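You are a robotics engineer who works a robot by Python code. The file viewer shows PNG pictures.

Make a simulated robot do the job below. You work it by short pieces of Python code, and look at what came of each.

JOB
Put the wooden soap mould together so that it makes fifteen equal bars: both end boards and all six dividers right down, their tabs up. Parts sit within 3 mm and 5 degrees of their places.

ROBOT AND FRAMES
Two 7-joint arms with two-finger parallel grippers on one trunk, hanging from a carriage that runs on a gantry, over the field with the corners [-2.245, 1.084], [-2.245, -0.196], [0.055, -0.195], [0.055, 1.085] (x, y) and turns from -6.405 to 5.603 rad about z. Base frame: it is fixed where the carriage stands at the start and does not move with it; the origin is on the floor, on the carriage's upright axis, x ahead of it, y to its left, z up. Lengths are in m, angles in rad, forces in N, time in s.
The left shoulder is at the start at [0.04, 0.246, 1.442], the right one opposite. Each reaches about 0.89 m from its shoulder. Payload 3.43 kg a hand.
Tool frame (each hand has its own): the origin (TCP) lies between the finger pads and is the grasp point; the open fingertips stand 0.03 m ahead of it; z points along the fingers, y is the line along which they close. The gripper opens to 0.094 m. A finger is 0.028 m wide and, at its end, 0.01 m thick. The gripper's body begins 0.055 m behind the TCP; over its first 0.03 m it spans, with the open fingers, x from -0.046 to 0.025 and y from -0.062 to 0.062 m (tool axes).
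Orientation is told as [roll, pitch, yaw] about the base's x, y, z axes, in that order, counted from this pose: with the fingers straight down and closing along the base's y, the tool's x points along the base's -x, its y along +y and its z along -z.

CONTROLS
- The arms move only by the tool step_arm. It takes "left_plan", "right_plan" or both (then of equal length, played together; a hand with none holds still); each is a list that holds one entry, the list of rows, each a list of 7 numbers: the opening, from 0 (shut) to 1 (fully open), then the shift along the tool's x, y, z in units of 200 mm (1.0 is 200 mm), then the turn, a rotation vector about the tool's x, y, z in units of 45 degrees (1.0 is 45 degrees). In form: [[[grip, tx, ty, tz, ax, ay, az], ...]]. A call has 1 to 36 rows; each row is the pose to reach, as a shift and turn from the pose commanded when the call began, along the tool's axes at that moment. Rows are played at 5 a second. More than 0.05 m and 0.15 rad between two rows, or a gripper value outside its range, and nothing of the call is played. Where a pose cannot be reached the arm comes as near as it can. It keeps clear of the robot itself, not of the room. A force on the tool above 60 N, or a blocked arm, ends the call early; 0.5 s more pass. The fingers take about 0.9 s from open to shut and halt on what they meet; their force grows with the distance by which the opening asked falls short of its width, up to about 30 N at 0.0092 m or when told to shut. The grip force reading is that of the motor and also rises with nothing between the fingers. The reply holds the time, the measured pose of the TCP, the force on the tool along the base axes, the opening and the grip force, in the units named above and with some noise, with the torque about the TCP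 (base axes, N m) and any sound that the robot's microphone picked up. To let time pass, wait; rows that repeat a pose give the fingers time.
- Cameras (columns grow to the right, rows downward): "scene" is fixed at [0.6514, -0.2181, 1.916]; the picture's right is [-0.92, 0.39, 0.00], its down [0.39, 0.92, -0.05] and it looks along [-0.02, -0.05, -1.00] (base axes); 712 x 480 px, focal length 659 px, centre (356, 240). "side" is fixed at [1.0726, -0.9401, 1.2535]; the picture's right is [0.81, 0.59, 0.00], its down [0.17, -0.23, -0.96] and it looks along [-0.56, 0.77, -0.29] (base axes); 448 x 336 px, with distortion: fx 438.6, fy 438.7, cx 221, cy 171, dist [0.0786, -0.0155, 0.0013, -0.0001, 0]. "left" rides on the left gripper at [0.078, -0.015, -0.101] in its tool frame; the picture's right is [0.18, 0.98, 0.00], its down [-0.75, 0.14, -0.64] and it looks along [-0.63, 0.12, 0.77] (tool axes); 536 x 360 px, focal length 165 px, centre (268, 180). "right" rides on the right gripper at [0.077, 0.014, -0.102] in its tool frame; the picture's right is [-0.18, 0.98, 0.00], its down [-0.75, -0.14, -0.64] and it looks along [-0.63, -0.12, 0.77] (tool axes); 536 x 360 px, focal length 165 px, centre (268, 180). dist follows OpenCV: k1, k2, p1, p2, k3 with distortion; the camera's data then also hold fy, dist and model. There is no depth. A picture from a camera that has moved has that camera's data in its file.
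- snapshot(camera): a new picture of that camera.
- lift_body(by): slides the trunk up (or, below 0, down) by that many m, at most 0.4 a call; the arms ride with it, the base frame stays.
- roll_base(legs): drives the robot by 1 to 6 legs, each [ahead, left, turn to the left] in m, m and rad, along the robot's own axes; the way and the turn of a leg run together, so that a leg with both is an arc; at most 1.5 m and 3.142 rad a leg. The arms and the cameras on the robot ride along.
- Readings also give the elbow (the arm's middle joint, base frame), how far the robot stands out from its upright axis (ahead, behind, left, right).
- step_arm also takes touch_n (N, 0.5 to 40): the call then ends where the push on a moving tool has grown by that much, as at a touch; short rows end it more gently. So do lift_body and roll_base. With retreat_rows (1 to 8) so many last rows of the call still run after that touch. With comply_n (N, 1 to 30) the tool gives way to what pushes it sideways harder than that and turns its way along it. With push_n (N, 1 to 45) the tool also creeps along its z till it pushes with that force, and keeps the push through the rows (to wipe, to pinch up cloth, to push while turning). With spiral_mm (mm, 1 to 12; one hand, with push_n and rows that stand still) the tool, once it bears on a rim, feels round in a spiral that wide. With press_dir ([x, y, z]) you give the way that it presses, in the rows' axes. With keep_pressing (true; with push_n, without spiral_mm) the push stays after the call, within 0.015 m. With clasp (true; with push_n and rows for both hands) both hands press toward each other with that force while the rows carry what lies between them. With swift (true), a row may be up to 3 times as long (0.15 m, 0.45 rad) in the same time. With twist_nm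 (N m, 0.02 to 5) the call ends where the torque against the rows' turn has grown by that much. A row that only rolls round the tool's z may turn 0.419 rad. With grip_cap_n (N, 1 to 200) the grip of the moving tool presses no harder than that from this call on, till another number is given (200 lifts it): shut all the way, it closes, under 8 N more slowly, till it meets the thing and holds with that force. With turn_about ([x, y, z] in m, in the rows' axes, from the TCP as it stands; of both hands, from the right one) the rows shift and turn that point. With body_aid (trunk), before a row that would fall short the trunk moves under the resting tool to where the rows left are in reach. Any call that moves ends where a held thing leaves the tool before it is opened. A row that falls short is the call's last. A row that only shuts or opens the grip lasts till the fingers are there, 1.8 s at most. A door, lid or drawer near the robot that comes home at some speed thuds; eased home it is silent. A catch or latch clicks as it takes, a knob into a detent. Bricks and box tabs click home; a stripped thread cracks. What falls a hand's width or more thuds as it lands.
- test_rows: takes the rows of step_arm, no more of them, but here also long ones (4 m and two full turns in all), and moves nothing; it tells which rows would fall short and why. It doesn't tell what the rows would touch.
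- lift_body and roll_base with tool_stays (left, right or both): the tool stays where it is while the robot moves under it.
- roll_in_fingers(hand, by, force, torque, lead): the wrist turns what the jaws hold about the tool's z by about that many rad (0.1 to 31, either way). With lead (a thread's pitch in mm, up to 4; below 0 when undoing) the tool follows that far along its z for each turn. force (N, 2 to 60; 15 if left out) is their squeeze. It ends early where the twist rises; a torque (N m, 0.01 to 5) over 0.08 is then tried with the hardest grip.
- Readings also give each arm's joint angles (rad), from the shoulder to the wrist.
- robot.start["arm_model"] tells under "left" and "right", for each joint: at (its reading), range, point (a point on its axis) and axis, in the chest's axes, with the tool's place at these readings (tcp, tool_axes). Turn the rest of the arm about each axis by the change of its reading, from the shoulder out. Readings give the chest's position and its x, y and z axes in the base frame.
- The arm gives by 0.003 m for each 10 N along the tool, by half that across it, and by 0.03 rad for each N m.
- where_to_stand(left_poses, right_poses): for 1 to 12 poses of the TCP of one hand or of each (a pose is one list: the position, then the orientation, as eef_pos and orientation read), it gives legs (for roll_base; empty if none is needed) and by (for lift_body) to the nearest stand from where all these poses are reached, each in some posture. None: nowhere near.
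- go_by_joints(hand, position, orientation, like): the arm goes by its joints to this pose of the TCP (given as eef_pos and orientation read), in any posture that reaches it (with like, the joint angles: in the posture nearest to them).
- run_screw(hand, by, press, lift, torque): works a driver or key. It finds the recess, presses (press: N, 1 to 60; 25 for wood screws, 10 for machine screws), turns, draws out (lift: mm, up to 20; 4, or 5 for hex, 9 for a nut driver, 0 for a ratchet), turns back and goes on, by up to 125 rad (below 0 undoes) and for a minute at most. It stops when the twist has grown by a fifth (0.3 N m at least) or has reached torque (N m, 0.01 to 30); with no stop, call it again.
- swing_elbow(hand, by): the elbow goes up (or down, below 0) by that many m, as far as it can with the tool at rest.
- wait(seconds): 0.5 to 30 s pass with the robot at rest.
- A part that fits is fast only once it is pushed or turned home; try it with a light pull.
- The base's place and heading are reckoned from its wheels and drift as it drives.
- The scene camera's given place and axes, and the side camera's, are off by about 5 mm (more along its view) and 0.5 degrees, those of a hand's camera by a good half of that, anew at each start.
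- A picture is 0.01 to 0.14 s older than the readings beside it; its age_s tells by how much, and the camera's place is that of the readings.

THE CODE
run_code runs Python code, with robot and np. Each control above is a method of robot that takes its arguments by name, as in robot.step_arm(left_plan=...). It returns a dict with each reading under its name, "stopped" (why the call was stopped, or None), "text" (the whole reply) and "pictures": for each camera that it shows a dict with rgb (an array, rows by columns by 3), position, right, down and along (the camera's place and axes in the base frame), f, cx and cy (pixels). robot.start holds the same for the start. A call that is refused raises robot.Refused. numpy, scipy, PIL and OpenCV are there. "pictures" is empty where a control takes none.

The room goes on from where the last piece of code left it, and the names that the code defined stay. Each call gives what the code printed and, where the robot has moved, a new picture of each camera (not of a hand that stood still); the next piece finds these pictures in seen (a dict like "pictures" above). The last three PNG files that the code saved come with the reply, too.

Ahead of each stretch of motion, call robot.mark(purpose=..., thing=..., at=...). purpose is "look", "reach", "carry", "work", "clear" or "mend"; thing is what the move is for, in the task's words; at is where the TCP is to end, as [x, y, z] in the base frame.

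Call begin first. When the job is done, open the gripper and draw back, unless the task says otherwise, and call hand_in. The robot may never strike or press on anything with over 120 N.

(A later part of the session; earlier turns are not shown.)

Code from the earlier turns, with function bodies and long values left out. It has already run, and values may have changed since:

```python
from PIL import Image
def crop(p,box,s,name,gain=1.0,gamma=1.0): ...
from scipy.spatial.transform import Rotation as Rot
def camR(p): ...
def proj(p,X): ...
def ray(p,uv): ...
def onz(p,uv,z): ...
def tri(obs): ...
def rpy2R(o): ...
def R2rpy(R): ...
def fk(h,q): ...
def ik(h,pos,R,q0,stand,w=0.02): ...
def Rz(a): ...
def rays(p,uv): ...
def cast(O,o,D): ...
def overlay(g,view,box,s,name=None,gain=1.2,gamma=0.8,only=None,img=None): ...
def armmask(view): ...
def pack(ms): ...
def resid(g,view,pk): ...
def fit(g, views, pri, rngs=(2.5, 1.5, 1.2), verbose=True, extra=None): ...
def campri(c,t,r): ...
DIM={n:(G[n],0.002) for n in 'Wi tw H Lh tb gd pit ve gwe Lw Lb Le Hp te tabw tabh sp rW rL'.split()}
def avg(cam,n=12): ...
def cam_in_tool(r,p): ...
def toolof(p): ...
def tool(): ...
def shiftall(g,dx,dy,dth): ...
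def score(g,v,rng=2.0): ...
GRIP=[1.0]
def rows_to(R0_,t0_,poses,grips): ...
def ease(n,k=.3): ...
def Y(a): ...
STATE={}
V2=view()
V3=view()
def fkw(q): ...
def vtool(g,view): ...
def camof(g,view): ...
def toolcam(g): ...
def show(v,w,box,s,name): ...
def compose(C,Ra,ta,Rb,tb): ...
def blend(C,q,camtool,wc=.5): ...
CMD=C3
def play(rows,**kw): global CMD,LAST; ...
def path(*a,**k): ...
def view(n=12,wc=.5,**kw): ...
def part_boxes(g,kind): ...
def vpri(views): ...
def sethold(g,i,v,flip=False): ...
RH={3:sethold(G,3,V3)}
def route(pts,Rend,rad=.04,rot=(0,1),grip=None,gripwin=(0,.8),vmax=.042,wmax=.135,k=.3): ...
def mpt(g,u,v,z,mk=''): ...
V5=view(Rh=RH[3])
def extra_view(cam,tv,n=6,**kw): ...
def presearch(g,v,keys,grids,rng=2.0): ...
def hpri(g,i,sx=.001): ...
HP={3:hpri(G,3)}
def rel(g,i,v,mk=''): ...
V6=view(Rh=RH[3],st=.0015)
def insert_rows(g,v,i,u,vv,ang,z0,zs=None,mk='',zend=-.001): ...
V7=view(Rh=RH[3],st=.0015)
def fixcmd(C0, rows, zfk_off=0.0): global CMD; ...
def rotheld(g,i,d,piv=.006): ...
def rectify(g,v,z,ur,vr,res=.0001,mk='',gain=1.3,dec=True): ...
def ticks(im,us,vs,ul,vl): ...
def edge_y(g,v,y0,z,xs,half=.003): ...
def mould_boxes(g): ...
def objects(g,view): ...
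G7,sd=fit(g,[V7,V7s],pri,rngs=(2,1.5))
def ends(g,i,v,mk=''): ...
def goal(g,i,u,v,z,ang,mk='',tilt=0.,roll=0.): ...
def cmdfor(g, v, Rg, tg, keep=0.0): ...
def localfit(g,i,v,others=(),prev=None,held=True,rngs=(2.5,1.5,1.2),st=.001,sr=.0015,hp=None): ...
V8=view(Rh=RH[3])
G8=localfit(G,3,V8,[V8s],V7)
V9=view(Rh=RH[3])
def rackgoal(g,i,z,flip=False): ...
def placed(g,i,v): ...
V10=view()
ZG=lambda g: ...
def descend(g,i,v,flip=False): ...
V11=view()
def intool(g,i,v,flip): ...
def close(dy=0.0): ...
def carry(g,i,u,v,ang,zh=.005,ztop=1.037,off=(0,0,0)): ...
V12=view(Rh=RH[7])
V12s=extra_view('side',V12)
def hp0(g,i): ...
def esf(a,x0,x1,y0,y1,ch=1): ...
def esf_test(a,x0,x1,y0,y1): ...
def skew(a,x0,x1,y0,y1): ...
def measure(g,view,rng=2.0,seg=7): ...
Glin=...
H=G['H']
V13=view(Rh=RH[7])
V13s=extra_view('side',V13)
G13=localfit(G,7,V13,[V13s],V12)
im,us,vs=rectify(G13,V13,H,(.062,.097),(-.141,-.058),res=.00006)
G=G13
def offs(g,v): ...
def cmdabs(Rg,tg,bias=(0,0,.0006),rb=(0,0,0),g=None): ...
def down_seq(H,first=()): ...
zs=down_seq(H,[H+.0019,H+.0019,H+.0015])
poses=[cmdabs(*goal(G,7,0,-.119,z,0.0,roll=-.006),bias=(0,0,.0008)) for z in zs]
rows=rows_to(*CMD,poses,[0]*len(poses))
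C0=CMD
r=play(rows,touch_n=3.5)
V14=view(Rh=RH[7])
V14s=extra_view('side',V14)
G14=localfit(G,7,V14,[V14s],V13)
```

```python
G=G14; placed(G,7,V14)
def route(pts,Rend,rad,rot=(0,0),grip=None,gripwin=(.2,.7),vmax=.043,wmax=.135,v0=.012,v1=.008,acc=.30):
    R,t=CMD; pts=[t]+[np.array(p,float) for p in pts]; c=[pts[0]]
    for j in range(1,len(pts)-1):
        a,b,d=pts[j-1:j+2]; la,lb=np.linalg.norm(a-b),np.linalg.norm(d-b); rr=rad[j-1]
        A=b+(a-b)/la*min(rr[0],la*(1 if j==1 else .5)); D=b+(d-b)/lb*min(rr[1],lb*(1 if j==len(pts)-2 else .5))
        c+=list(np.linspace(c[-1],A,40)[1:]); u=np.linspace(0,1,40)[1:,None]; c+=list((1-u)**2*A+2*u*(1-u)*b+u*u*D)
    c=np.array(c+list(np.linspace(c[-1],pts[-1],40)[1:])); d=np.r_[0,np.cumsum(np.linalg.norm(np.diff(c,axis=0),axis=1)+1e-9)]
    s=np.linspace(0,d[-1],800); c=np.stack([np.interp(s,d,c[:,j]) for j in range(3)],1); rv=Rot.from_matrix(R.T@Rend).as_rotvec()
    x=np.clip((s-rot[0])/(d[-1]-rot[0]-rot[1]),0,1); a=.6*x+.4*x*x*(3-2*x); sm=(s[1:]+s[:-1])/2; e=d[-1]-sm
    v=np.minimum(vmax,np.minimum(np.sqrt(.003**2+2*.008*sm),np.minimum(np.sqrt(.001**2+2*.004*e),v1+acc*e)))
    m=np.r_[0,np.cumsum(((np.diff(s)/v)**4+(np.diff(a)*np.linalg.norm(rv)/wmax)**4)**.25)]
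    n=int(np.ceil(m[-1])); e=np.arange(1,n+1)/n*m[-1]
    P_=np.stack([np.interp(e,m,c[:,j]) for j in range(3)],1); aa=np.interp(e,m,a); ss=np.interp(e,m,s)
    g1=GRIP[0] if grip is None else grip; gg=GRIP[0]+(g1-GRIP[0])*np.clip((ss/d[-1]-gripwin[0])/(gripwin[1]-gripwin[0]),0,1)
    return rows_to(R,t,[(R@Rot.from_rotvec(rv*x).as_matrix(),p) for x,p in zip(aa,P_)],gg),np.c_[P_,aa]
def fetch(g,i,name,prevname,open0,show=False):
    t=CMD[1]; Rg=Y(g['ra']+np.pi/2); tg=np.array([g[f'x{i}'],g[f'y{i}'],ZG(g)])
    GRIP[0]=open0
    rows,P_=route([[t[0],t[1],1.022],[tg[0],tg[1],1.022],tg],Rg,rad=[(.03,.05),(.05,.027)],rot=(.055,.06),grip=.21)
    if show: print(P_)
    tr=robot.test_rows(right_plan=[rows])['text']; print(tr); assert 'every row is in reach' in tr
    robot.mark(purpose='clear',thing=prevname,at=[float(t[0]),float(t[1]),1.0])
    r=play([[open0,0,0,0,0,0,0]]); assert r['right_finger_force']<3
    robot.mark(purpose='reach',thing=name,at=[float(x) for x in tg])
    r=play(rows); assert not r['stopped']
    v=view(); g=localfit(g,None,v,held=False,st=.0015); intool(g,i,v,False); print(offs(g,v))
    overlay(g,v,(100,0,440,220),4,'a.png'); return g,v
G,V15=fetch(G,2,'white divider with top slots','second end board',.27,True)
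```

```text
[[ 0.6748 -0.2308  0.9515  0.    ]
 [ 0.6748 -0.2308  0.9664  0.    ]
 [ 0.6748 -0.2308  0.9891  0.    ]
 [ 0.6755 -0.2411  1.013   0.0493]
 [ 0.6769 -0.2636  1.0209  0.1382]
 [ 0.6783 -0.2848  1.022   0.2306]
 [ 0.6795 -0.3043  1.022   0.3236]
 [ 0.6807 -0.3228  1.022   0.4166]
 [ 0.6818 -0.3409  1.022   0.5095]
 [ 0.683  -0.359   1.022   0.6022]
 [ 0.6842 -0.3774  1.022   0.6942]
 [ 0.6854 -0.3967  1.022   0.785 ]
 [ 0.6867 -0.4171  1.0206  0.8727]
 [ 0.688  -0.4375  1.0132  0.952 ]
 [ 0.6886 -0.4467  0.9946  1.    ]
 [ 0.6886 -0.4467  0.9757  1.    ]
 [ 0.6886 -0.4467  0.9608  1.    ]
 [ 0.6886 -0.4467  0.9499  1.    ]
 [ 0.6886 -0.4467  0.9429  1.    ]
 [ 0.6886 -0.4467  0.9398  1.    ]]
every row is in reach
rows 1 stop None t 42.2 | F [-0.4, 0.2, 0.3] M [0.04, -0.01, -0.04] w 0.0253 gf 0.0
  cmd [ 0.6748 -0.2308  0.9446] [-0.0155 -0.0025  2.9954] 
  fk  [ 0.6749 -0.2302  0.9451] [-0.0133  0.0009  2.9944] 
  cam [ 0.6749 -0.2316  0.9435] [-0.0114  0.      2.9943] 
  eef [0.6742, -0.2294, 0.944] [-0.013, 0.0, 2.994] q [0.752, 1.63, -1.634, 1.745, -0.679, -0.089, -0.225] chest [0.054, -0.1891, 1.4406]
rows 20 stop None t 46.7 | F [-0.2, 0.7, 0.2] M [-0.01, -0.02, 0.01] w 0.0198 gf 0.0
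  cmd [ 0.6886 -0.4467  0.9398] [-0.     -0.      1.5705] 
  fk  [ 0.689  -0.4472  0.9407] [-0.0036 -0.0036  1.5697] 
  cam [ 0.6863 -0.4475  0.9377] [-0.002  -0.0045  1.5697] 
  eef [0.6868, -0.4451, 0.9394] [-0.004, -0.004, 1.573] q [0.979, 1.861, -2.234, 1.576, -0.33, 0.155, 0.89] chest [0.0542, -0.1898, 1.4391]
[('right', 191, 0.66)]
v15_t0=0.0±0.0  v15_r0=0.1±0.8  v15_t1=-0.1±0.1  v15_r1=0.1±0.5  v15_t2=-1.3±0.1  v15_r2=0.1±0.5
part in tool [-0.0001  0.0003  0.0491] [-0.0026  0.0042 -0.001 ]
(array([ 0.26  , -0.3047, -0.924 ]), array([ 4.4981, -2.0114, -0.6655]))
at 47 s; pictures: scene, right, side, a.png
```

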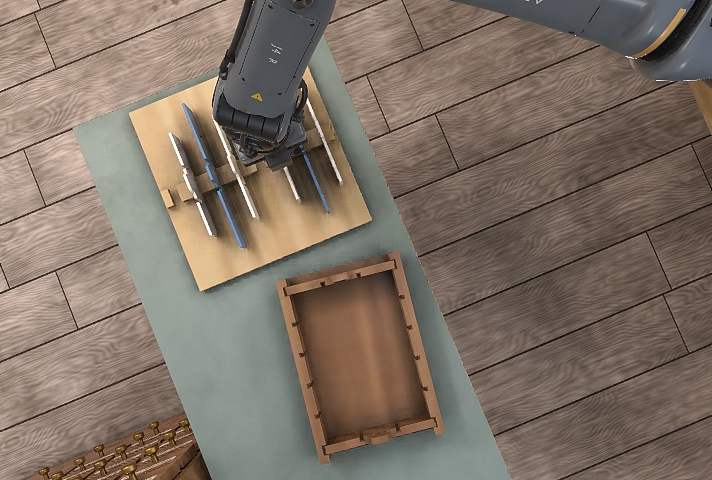

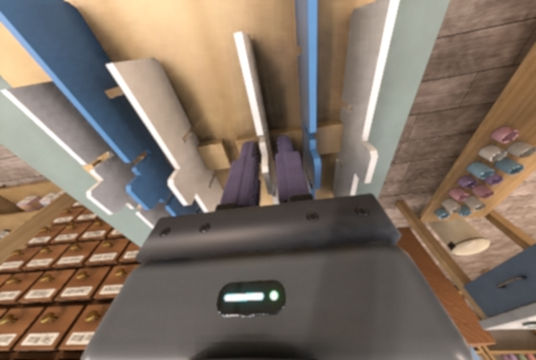

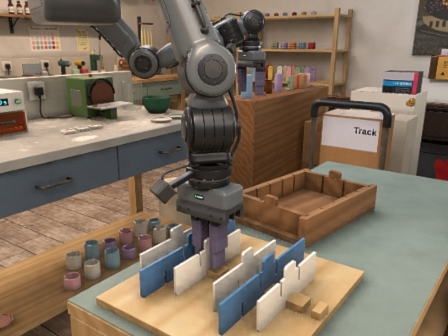

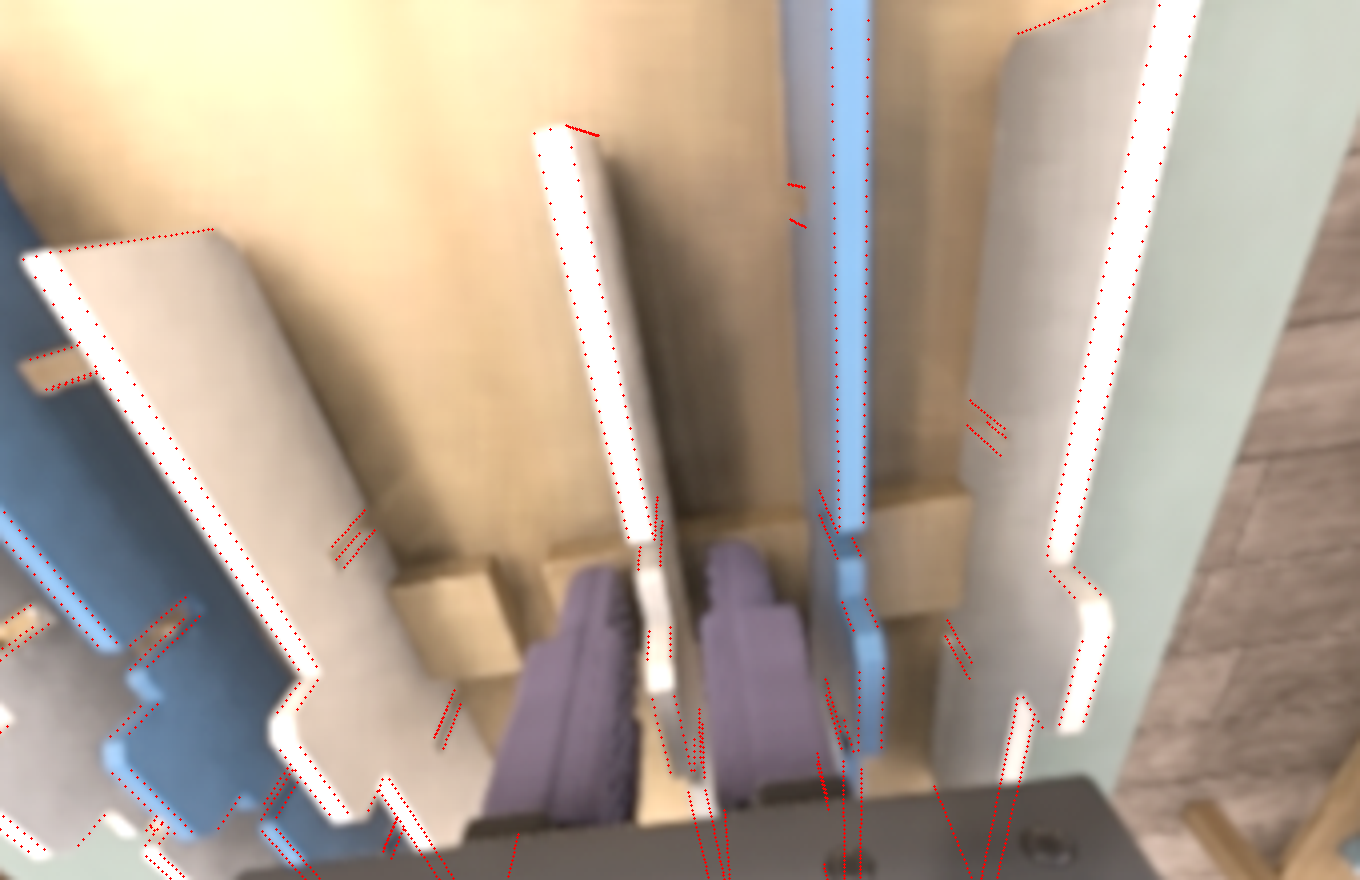

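```python
def scenecheck(g,mask=None):
    v=dict(p=avg('scene',5),cam='scene',state=dict(STATE),skip=tuple(k for k in list(range(8))+['r'] if STATE.get(k)!='in'))
    pri={'mx':(None,.003),'my':(None,.003),'ma':(None,.02)}
    for i,s in STATE.items():
        if s=='in': pri.update({f'pu{i}':(None,.002),f'pv{i}':(None,.002),f'pa{i}':(None,.01)})
    g2,sd=fit(g,[v],pri,rngs=(2,1.2)); print('mould moved',[round((g2[k]-g[k])*1e3,2) for k in('mx','my','ma')]); return g2,v
_,vs_=scenecheck(G); overlay(G,vs_,(265,240,455,475),5,'b.png')
RH[2]=sethold(G,2,V15)
r=close(); assert 0.002<r['right_gripper_width']<0.009 and r['right_finger_force']>15
def carry(g,i,name,u,v,ang,zh=.004,ztop=1.03,show=False):
    Rg,tg=cmdabs(*goal(g,i,u,v,g['H']+zh,ang),bias=(0,0,.0003)); t=CMD[1]
    rows,P_=route([[t[0],t[1],ztop],[tg[0],tg[1],ztop],tg],Rg,rad=[(.03,.05),(.05,.018)],rot=(.085,.035),v1=.005)
    if show: print(P_)
    tr=robot.test_rows(right_plan=[rows])['text']; print(tr); assert 'every row is in reach' in tr
    robot.mark(purpose='carry',thing=name,at=[float(tg[0]),float(tg[1]),float(tg[2]-g['H']-zh)])
    r=play(rows); STATE[i]='held'; assert not r['stopped']
    vw=view(Rh=RH[i]); vs=extra_view('side',vw)
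    g=localfit(g,i,vw,[vs],hp=hp0(g,i),st=.0015); print(offs(g,vw))
    return g,vw,vs
G16,V16,V16s=carry(G,2,'white divider with top slots',0,1.5*G['pit'],np.pi,show=True)
overlay(G16,V16,(130,0,470,220),4,'a.png')
im,us,vs=rectify(G16,V16,H,(.062,.097),(.045,.128),res=.00006); Image.fromarray(ticks(im,us,vs,[.079,.085,.094],[.0665,.0715,.1125,.1255])).save('c.png')
```

```text
[('scene', 112, 0.26)]
mx=692.9±0.1  my=-112.8±0.2  ma=-147.4±1.0  pu3=-0.9±0.3  pv3=119.3±0.2  pa3=3143.1±2.7  pu7=-0.3±0.4  pv7=-119.1±0.2  pa7=-0.0±2.1
mould moved [np.float64(0.13), np.float64(-0.05), np.float64(-0.45)]
part in tool [-0.0001  0.0003  0.0491] [-0.0026  0.0042 -0.001 ]
rows 1 stop None t 47.4 | F [-0.3, 0.0, 0.2] M [-0.01, -0.01, -0.02] w 0.0079 gf 30.0
  cmd [ 0.6886 -0.4467  0.9398] [-0.     -0.      1.5705] 
  fk  [ 0.688  -0.4488  0.9407] [-0.0017 -0.0028  1.5689] 
  cam [ 0.6865 -0.4481  0.9381] [-0.0017 -0.0051  1.569 ] 
  eef [0.6878, -0.4462, 0.9387] [-0.004, -0.004, 1.573] q [0.977, 1.862, -2.236, 1.576, -0.328, 0.157, 0.89] chest [0.0542, -0.1898, 1.4391]
[[ 0.6886 -0.4467  0.9469  0.    ]
 [ 0.6886 -0.4467  0.9618  0.    ]
 [ 0.6886 -0.4467  0.9847  0.    ]
 [ 0.6888 -0.4425  1.0148  0.    ]
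 [ 0.6899 -0.41    1.0294  0.0485]
 [ 0.6912 -0.3739  1.03    0.1277]
 [ 0.6924 -0.3409  1.03    0.2124]
 [ 0.6936 -0.31    1.03    0.2998]
 [ 0.6946 -0.2804  1.03    0.3884]
 [ 0.6957 -0.2514  1.03    0.4776]
 [ 0.6967 -0.2227  1.03    0.5664]
 [ 0.6977 -0.1942  1.03    0.6534]
 [ 0.6988 -0.1657  1.03    0.7369]
 [ 0.6998 -0.1374  1.03    0.8143]
 [ 0.7008 -0.1104  1.03    0.882 ]
 [ 0.7017 -0.0856  1.0298  0.9368]
 [ 0.7024 -0.0644  1.0275  0.9777]
 [ 0.703  -0.049   1.0211  1.    ]
 [ 0.7032 -0.0446  1.01    1.    ]
 [ 0.7032 -0.0446  1.0007  1.    ]
 [ 0.7032 -0.0446  0.994   1.    ]
 [ 0.7032 -0.0446  0.9909  1.    ]]
every row is in reach
rows 22 stop None t 52.3 | F [0.3, -0.5, -0.4] M [0.0, -0.02, -0.01] w 0.0079 gf 30.2
  cmd [ 0.7032 -0.0446  0.9909] [ 0.     -0.0042  2.9947] 
  fk  [ 0.7044 -0.0435  0.9904] [-0.0023 -0.0011  2.9952] 
  cam [ 0.7022 -0.0451  0.9884] [ 0.0016 -0.0028  2.9946] 
  eef [0.7033, -0.0417, 0.9889] [0.0, -0.001, 2.994] q [0.976, 1.26, -1.388, 1.463, -1.164, -0.129, -0.136] chest [0.0539, -0.1904, 1.4425]
[('right', 208, 0.53), ('side', 253, 0.34)]
v16_t0=0.7±0.1  v16_r0=1.3±0.9  v16_t1=-0.3±0.1  v16_r1=0.4±0.7  v16_t2=-1.0±0.1  v16_r2=0.4±0.3  hx2=-0.7±0.2  hy2=0.1±0.1  hz2=48.3±0.3  hrx2=1.1±1.7  hry2=6.3±3.4  hrz2=0.7±1.9
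(array([0.0008, 0.0694, 0.0485]), array([-0.0027,  0.0038,  3.1415]))
[[ 84.   69.4  48.9]
 [-82.4  69.4  48.2]
 [ 83.9  69.3  94.4]
 [-82.6  69.3  93.8]]
(array([ 1.264 ,  0.4077, -1.264 ]), array([ 1.56  , -1.6723,  0.6319]))
at 52 s; pictures: scene, right, side, b.png, a.png, c.png
```

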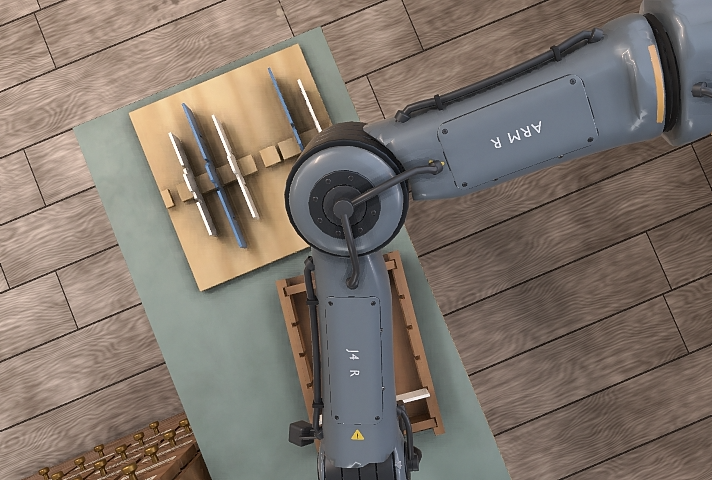

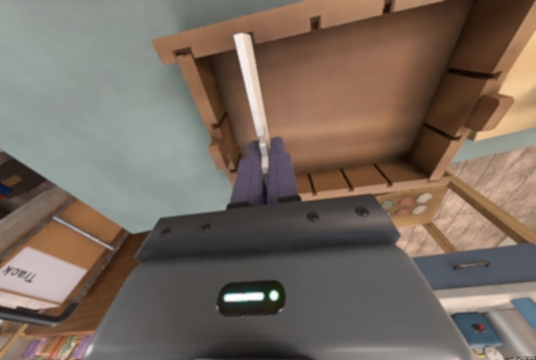

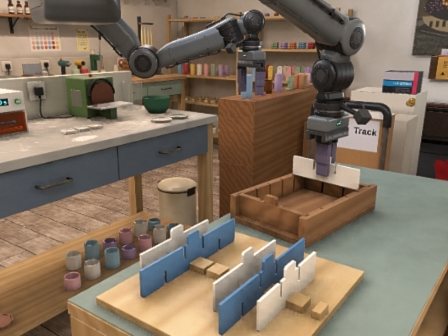

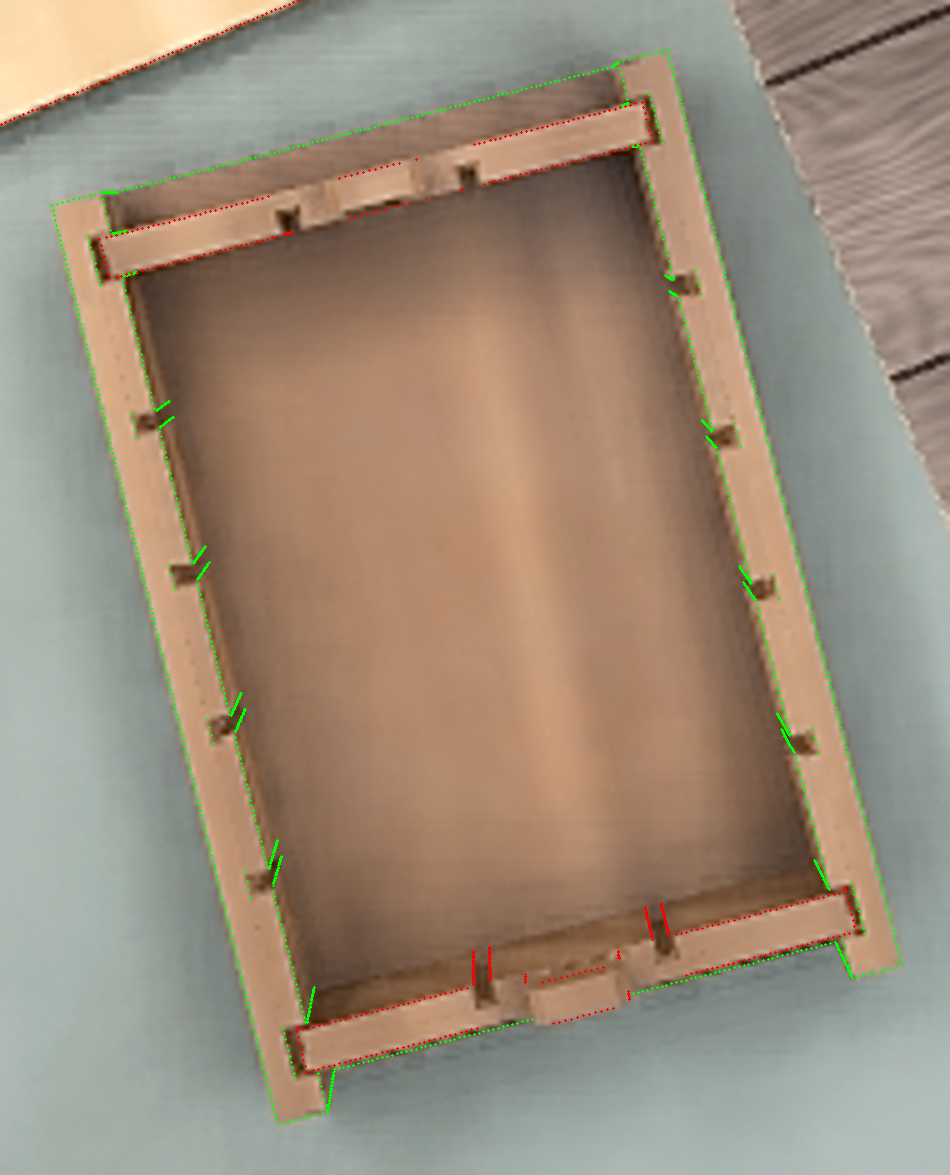

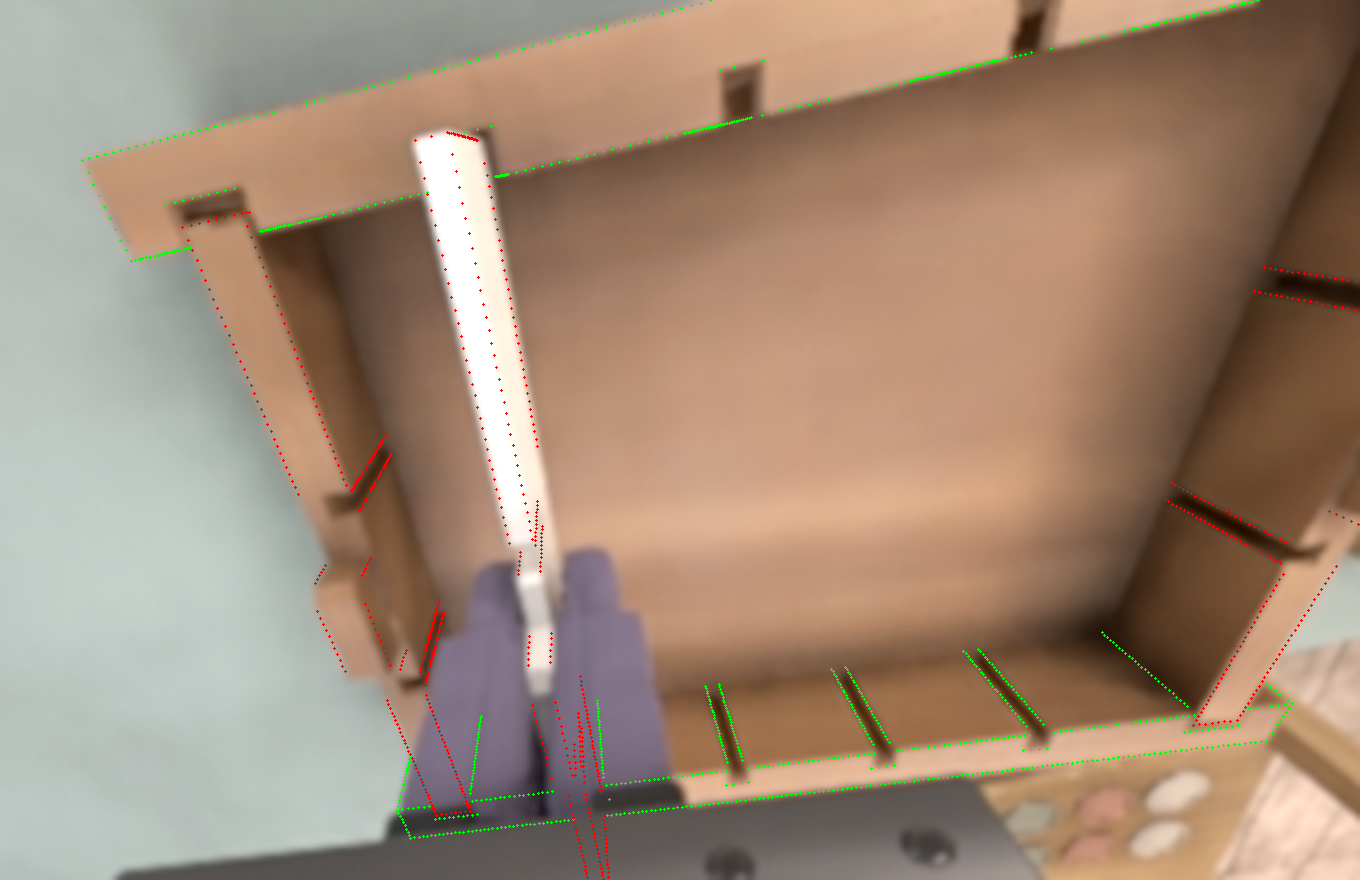

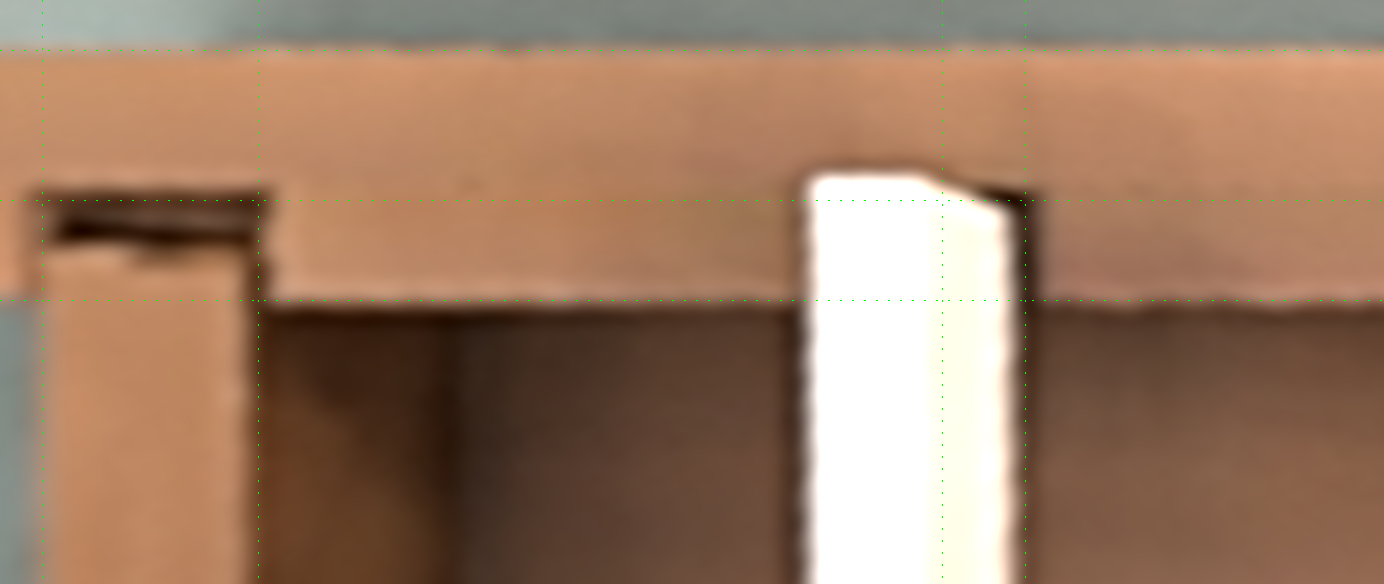

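```python
def insert(g,i,vw,u,v,ang,kb=.3,zb=-.0005,touch=3.5,seq=None,bias=None):
    a,b=offs(g,vw); bias=np.array([a[0]*kb*1e-3,a[1]*kb*1e-3,zb]) if bias is None else np.array(bias); z0=rel(g,i,vw)[0][2]; H=g['H']
    zs=seq or down_seq(H,[z for z in(H+.0028,H+.0016) if z<z0])
    poses=[cmdabs(*goal(g,i,u,v,z,ang),bias=bias,g=g) for z in zs]
    rows=rows_to(*CMD,poses,[0]*len(poses)); print(np.array(rows)[[0,-1],1:]*[200,200,200,785,785,785])
    C0=CMD; r=play(rows,touch_n=touch)
    if r['stopped']: fixcmd(C0,rows,0)
    v2=view(Rh=RH[i]); vs=extra_view('side',v2)
    g=localfit(g,i,v2,[vs],vw); print(offs(g,v2)); return g,v2,vs
G=G16; G.update(pu3=-.0005,pv3=.1192,pu7=-.0003,pv7=-.119)
G17,V17,V17s=insert(G,2,V16,-.0003,.069,np.pi)
overlay(G17,V17,(130,0,470,220),4,'a.png'); overlay(G17,V17s,(210,140,390,255),7,'c.png');
```

```text
[[-0.0355  0.0107  1.2148 -1.1352 -2.1394 -0.7142]
 [ 0.1681  0.0107 50.206  -1.1352 -2.1394 -0.7142]]
rows 17 stop stopped in row 17 (right hand): the force on the tool changed by as much as was asked; the commanded pose now lies on the row's line, as far along as the tool got t 56.4 | F [-0.2, 0.8, -0.4] M [-0.01, 0.0, -0.02] w 0.0079 gf 30.0
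  cmd [ 0.7031 -0.0446  0.9407] [ 0.0011 -0.0063  2.9954] 
  fk  [ 0.7034 -0.0445  0.9422] [ 0.0037 -0.004   2.995 ] 
  cam [ 0.7021 -0.0449  0.9412] [ 0.0051 -0.0058  2.9941] 
  eef [0.7036, -0.0441, 0.9418] [0.005, -0.004, 2.995] q [0.906, 1.187, -1.414, 1.353, -1.068, -0.127, -0.182] chest [0.0539, -0.1904, 1.4425]
["stopped in row 17 (right hand): the force on the tool changed by as much as was asked; the commanded pose now lies on the row's line, as far along as the tool got"]
cmd now [ 0.7031 -0.0446  0.9422] [ 0.0011 -0.0063  2.9954]
[('right', 199, 0.57), ('side', 255, 0.35)]
v17_t0=0.5±0.0  v17_r0=-0.8±1.0  v17_t1=-0.2±0.1  v17_r1=1.9±0.9  v17_t2=-0.6±0.1  v17_r2=0.4±0.2  hx2=-0.7±0.2  hy2=-0.2±0.1  hz2=48.0±0.3  hrx2=7.2±2.5  hry2=6.1±4.2  hrz2=1.1±1.9
(array([-0.    ,  0.0689,  0.0008]), array([-0.0018, -0.0005,  3.1408]))
[[ 83.2  68.9   0.8]
 [-83.3  69.    0.9]
 [ 83.2  68.8  46.4]
 [-83.2  68.9  46.5]]
(array([ 0.6456, -0.0186, -0.5614]), array([-4.3037,  0.3388, -0.4157]))
at 56 s; pictures: scene, right, side, a.png, c.png
```

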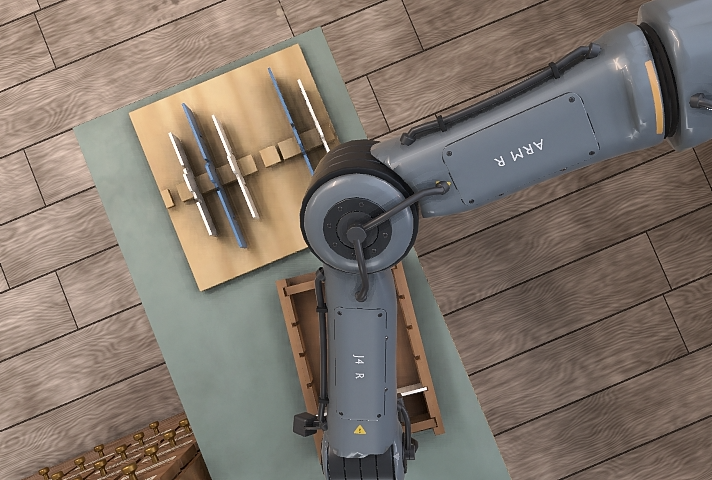

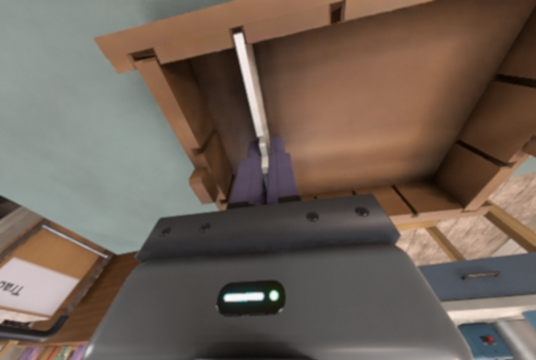

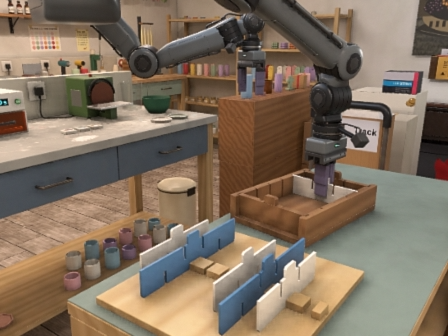

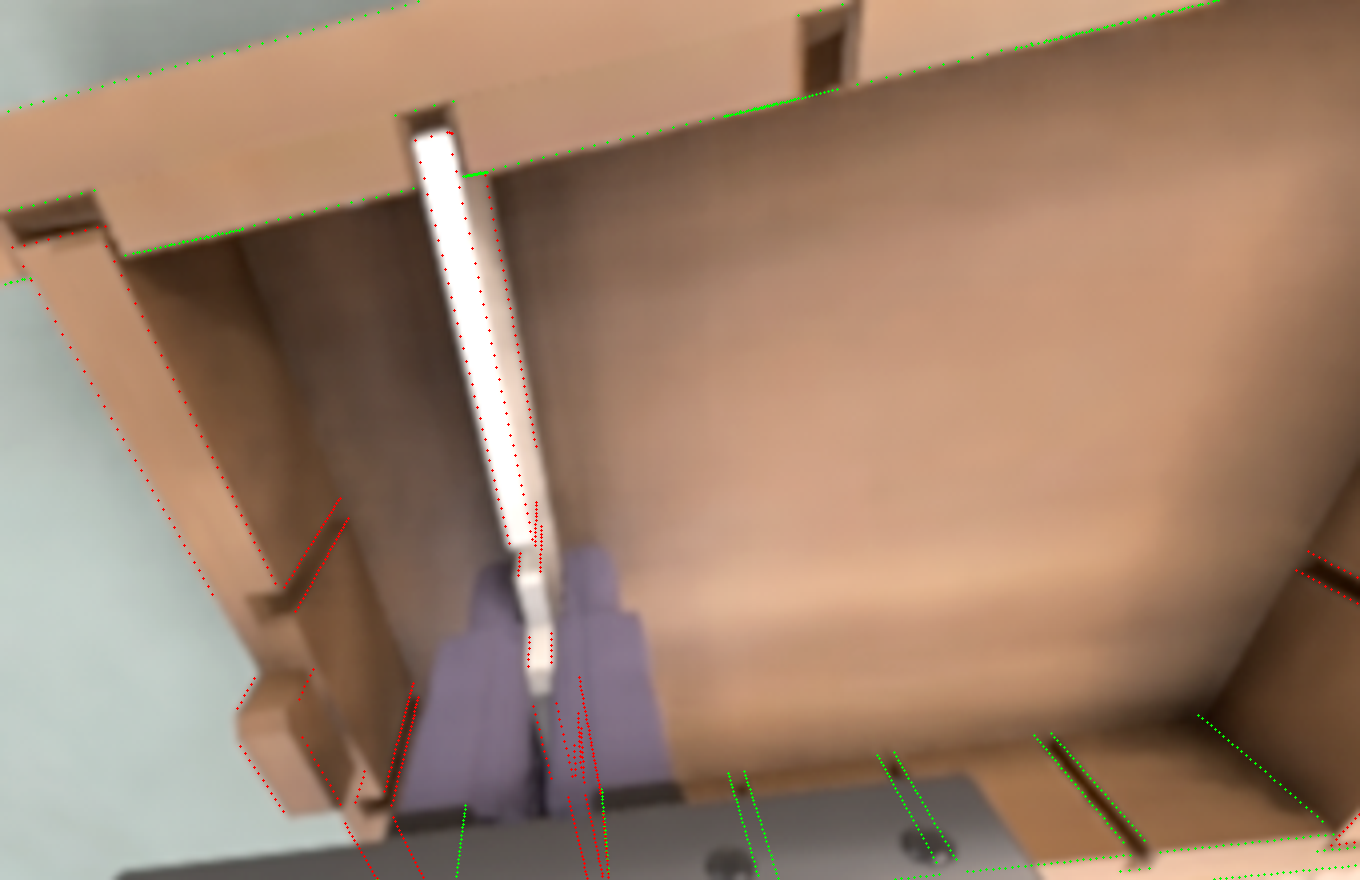

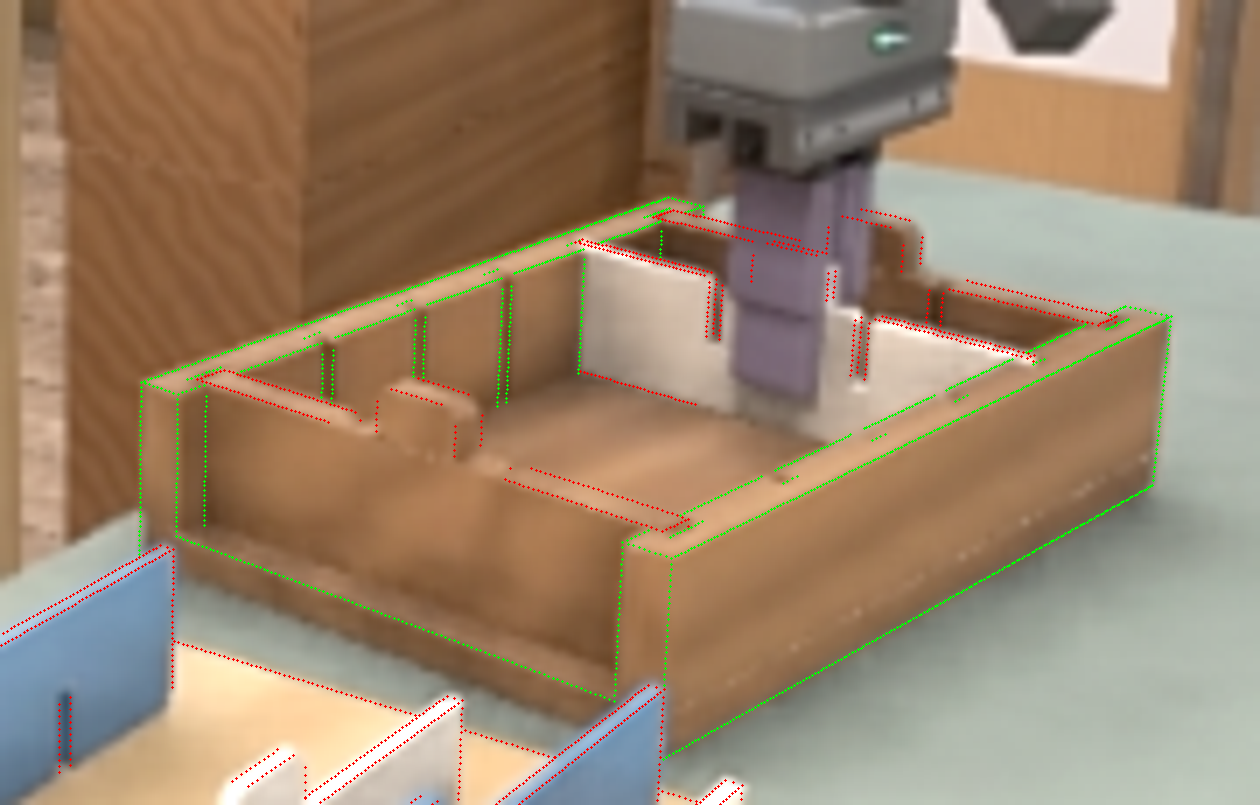

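```python
G=G17; placed(G,2,V17)
G,V18=fetch(G,6,'second white divider with top slots','white divider',.21)
_,vs_=scenecheck(G); overlay(G,vs_,(265,240,455,475),5,'b.png');
```

```text
every row is in reach
rows 1 stop None t 57.2 | F [-0.8, 0.2, 0.0] M [0.01, 0.0, -0.02] w 0.0198 gf 0.2
  cmd [ 0.7031 -0.0446  0.9422] [ 0.0011 -0.0063  2.9954] 
  fk  [ 0.7034 -0.0445  0.9422] [ 0.0037 -0.004   2.995 ] 
  cam [ 0.7021 -0.045   0.9412] [ 0.0052 -0.0058  2.994 ] 
  eef [0.7036, -0.0441, 0.9418] [0.005, -0.004, 2.995] q [0.906, 1.187, -1.414, 1.353, -1.068, -0.127, -0.182] chest [0.0539, -0.1904, 1.4425]
rows 23 stop None t 62.1 | F [-0.6, -0.1, 0.1] M [-0.02, 0.0, 0.02] w 0.0198 gf 0.0
  cmd [ 0.8287 -0.4467  0.9398] [ 0.     -0.      1.5705] 
  fk  [ 0.8276 -0.4482  0.9384] [ 0.0016 -0.      1.5677] 
  cam [ 0.8258 -0.4483  0.9388] [0.0006 0.0019 1.5679] 
  eef [0.8278, -0.4468, 0.9403] [-0.001, 0.001, 1.569] q [0.717, 1.55, -2.053, 0.967, -0.281, 0.571, 0.988] chest [0.0535, -0.1908, 1.4435]
[('right', 187, 0.39)]
v18_t0=-0.2±0.0  v18_r0=-0.2±0.8  v18_t1=-0.5±0.1  v18_r1=0.1±0.5  v18_t2=0.3±0.1  v18_r2=1.2±0.4
part in tool [-0.0013 -0.0008  0.0496] [ 0.0012 -0.0012 -0.0028]
(array([-0.5532, -1.3049, -0.3671]), array([-1.337 ,  1.0124, -1.4826]))
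[('scene', 115, 0.25)]
mx=692.8±0.1  my=-112.7±0.3  ma=-146.9±1.0  pu3=-0.9±0.3  pv3=119.2±0.3  pa3=3142.3±2.7  pu7=-0.4±0.4  pv7=-119.2±0.3  pa7=-0.7±2.1  pu2=-0.0±2.0  pv2=68.7±0.3  pa2=3141.7±2.5
mould moved [np.float64(0.11), np.float64(0.07), np.float64(0.05)]
at 62 s; pictures: scene, right, side, a.png, b.png
```

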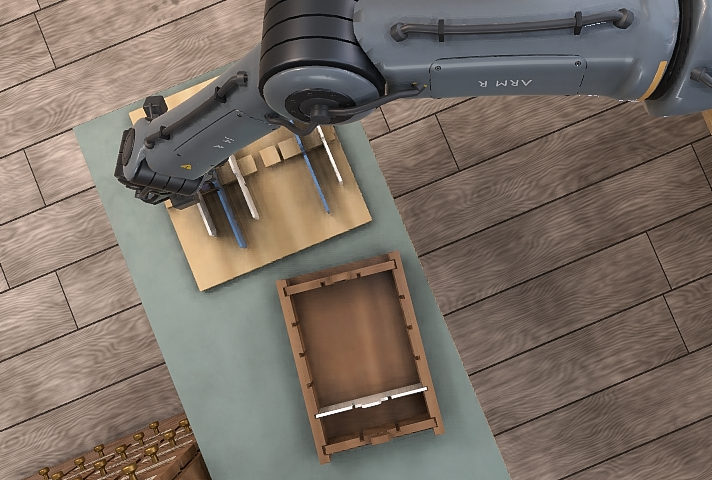

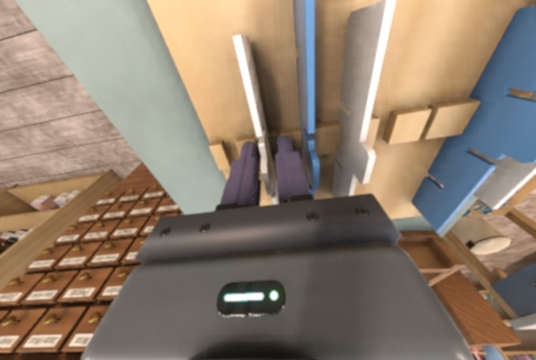

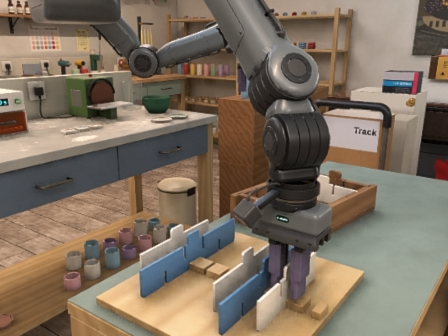

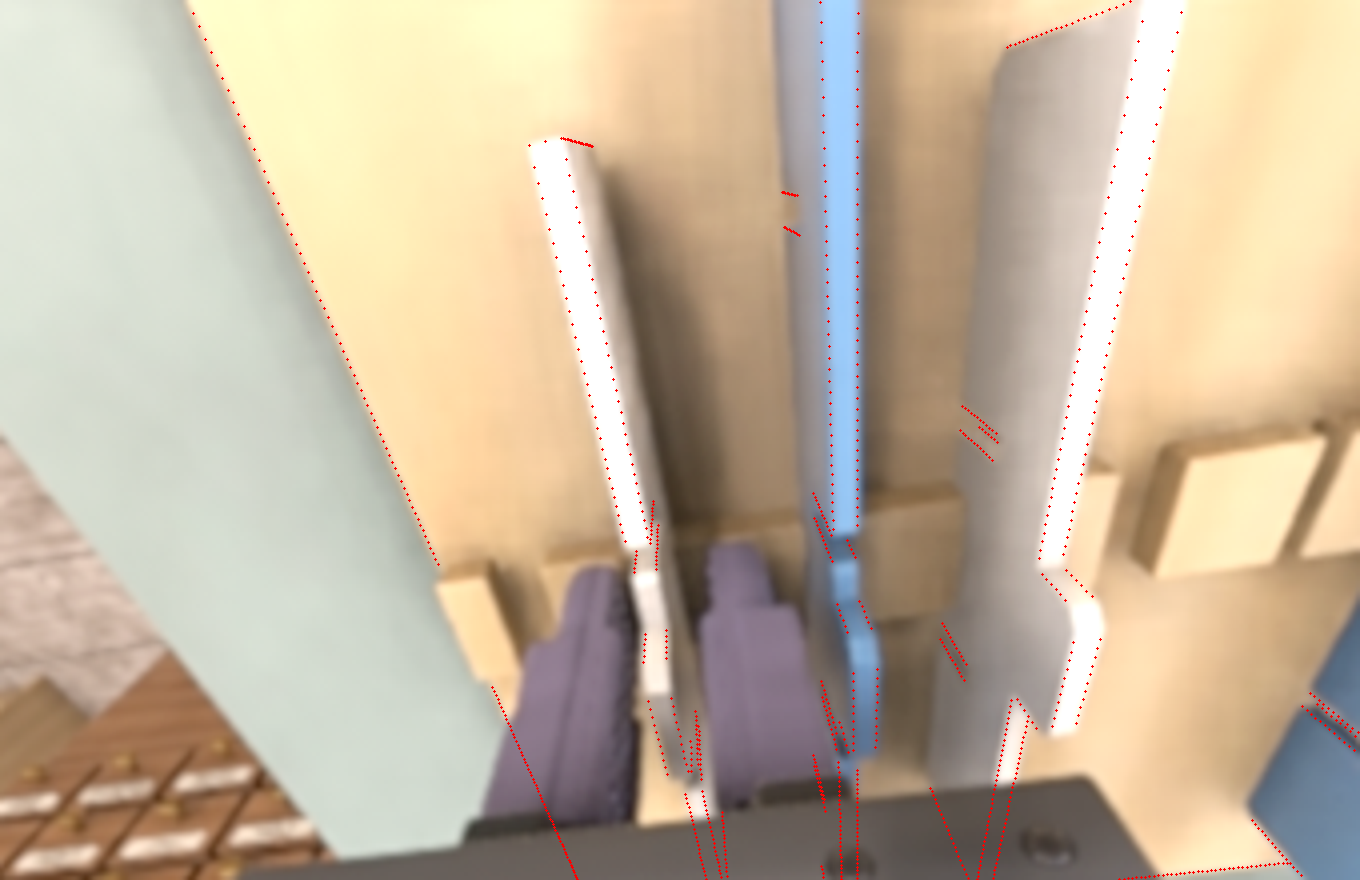

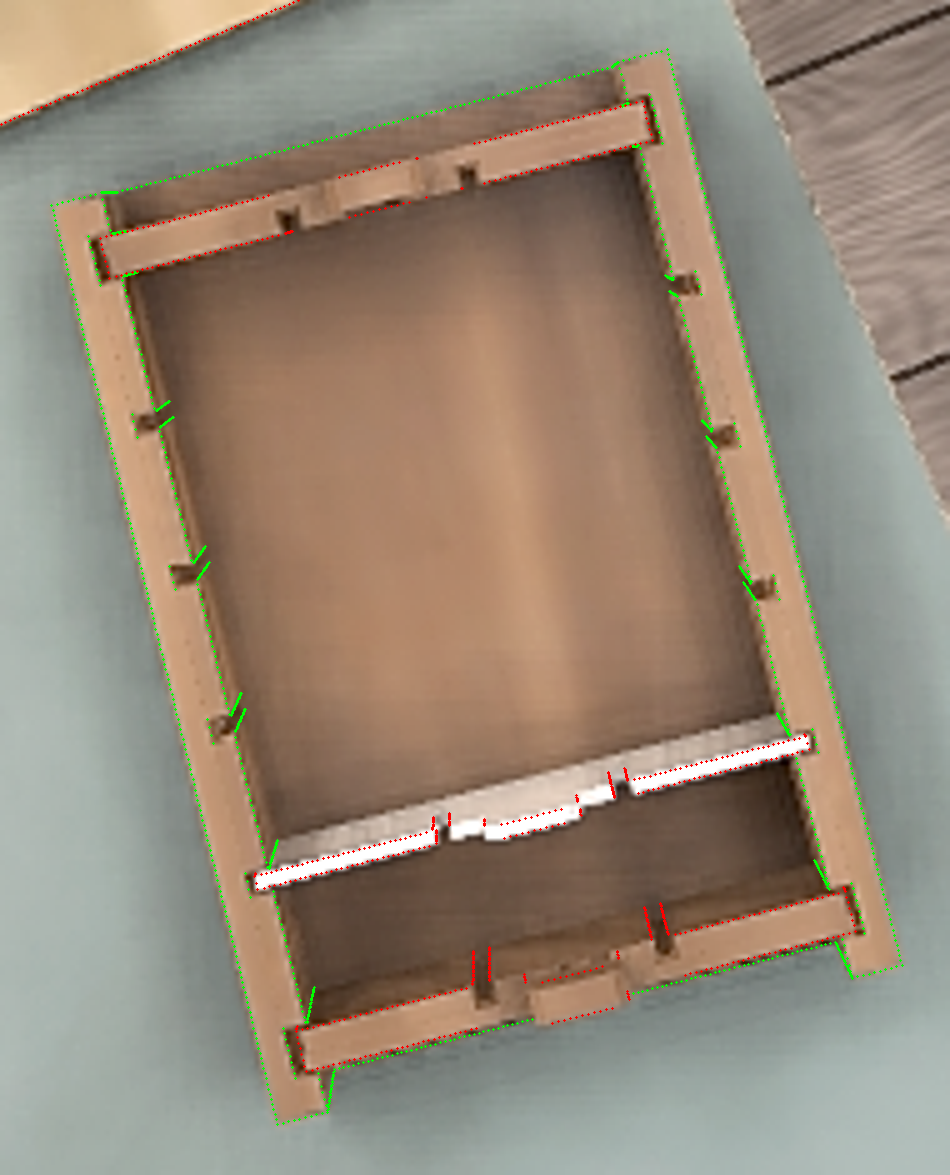

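```python
RH[6]=sethold(G,6,V18)
r=close(); assert 0.002<r['right_gripper_width']<0.009 and r['right_finger_force']>15
def hp0(g,i): return {f'hx{i}':(None,.001),f'hy{i}':(0,.0005),f'hz{i}':(None,.001),f'hrx{i}':(0,.012),f'hry{i}':(None,.005),f'hrz{i}':(0,.004)}
G19,V19,V19s=carry(G,6,'second white divider with top slots',-.0003,-.069,np.pi)
overlay(G19,V19,(60,0,400,220),4,'a.png')
im,us,vs=rectify(G19,V19,H,(.062,.097),(-.128,-.045),res=.00006); Image.fromarray(ticks(im,us,vs,[.079,.085,.094],[-.0665,-.0715,-.1125,-.1255])).save('c.png')
```

```text
part in tool [-0.0013 -0.0008  0.0496] [ 0.0012 -0.0012 -0.0028]
rows 1 stop None t 62.9 | F [0.0, 0.0, -0.1] M [0.01, -0.01, 0.01] w 0.0078 gf 30.0
  cmd [ 0.8287 -0.4467  0.9398] [ 0.     -0.      1.5705] 
  fk  [ 0.8279 -0.4484  0.9384] [-0.      0.0011  1.5677] 
  cam [ 0.826  -0.4483  0.9389] [0.     0.0019 1.5679] 
  eef [0.828, -0.4468, 0.9404] [-0.001, 0.001, 1.569] q [0.717, 1.55, -2.053, 0.967, -0.281, 0.569, 0.988] chest [0.0536, -0.1907, 1.4435]
every row is in reach
rows 21 stop None t 67.4 | F [-1.8, -0.5, 0.2] M [0.01, -0.02, 0.01] w 0.0076 gf 30.2
  cmd [ 0.6835 -0.1812  0.9914] [0.     0.0012 2.9947] 
  fk  [ 0.6842 -0.1816  0.9888] [0.0024 0.0037 2.9942] 
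  cam [ 0.6816 -0.182   0.9911] [0.0034 0.0005 2.9949] 
  eef [0.6836, -0.1798, 0.9898] [0.004, 0.002, 2.997] q [0.71, 1.609, -1.377, 1.77, -0.911, -0.098, -0.162] chest [0.0543, -0.189, 1.4436]
[('right', 351, 0.44), ('side', 253, 0.3)]
v19_t0=0.3±0.1  v19_r0=-0.1±0.4  v19_t1=-0.2±0.1  v19_r1=0.8±0.8  v19_t2=0.7±0.1  v19_r2=1.4±0.2  hx6=-1.3±0.1  hy6=0.2±0.1  hz6=48.9±0.3  hrx6=-0.1±1.7  hry6=2.3±3.3  hrz6=0.1±1.8
(array([ 0.0004, -0.0697,  0.049 ]), array([ 0.0032,  0.0037, -3.1404]))
[[ 83.6 -69.6  49.3]
 [-82.9 -69.8  48.7]
 [ 83.4 -69.4  94.9]
 [-83.  -69.6  94.3]]
(array([ 0.6519, -0.3532, -0.6541]), array([-3.0929, -0.1533,  1.3215]))
at 67 s; pictures: scene, right, side, a.png, c.png
```

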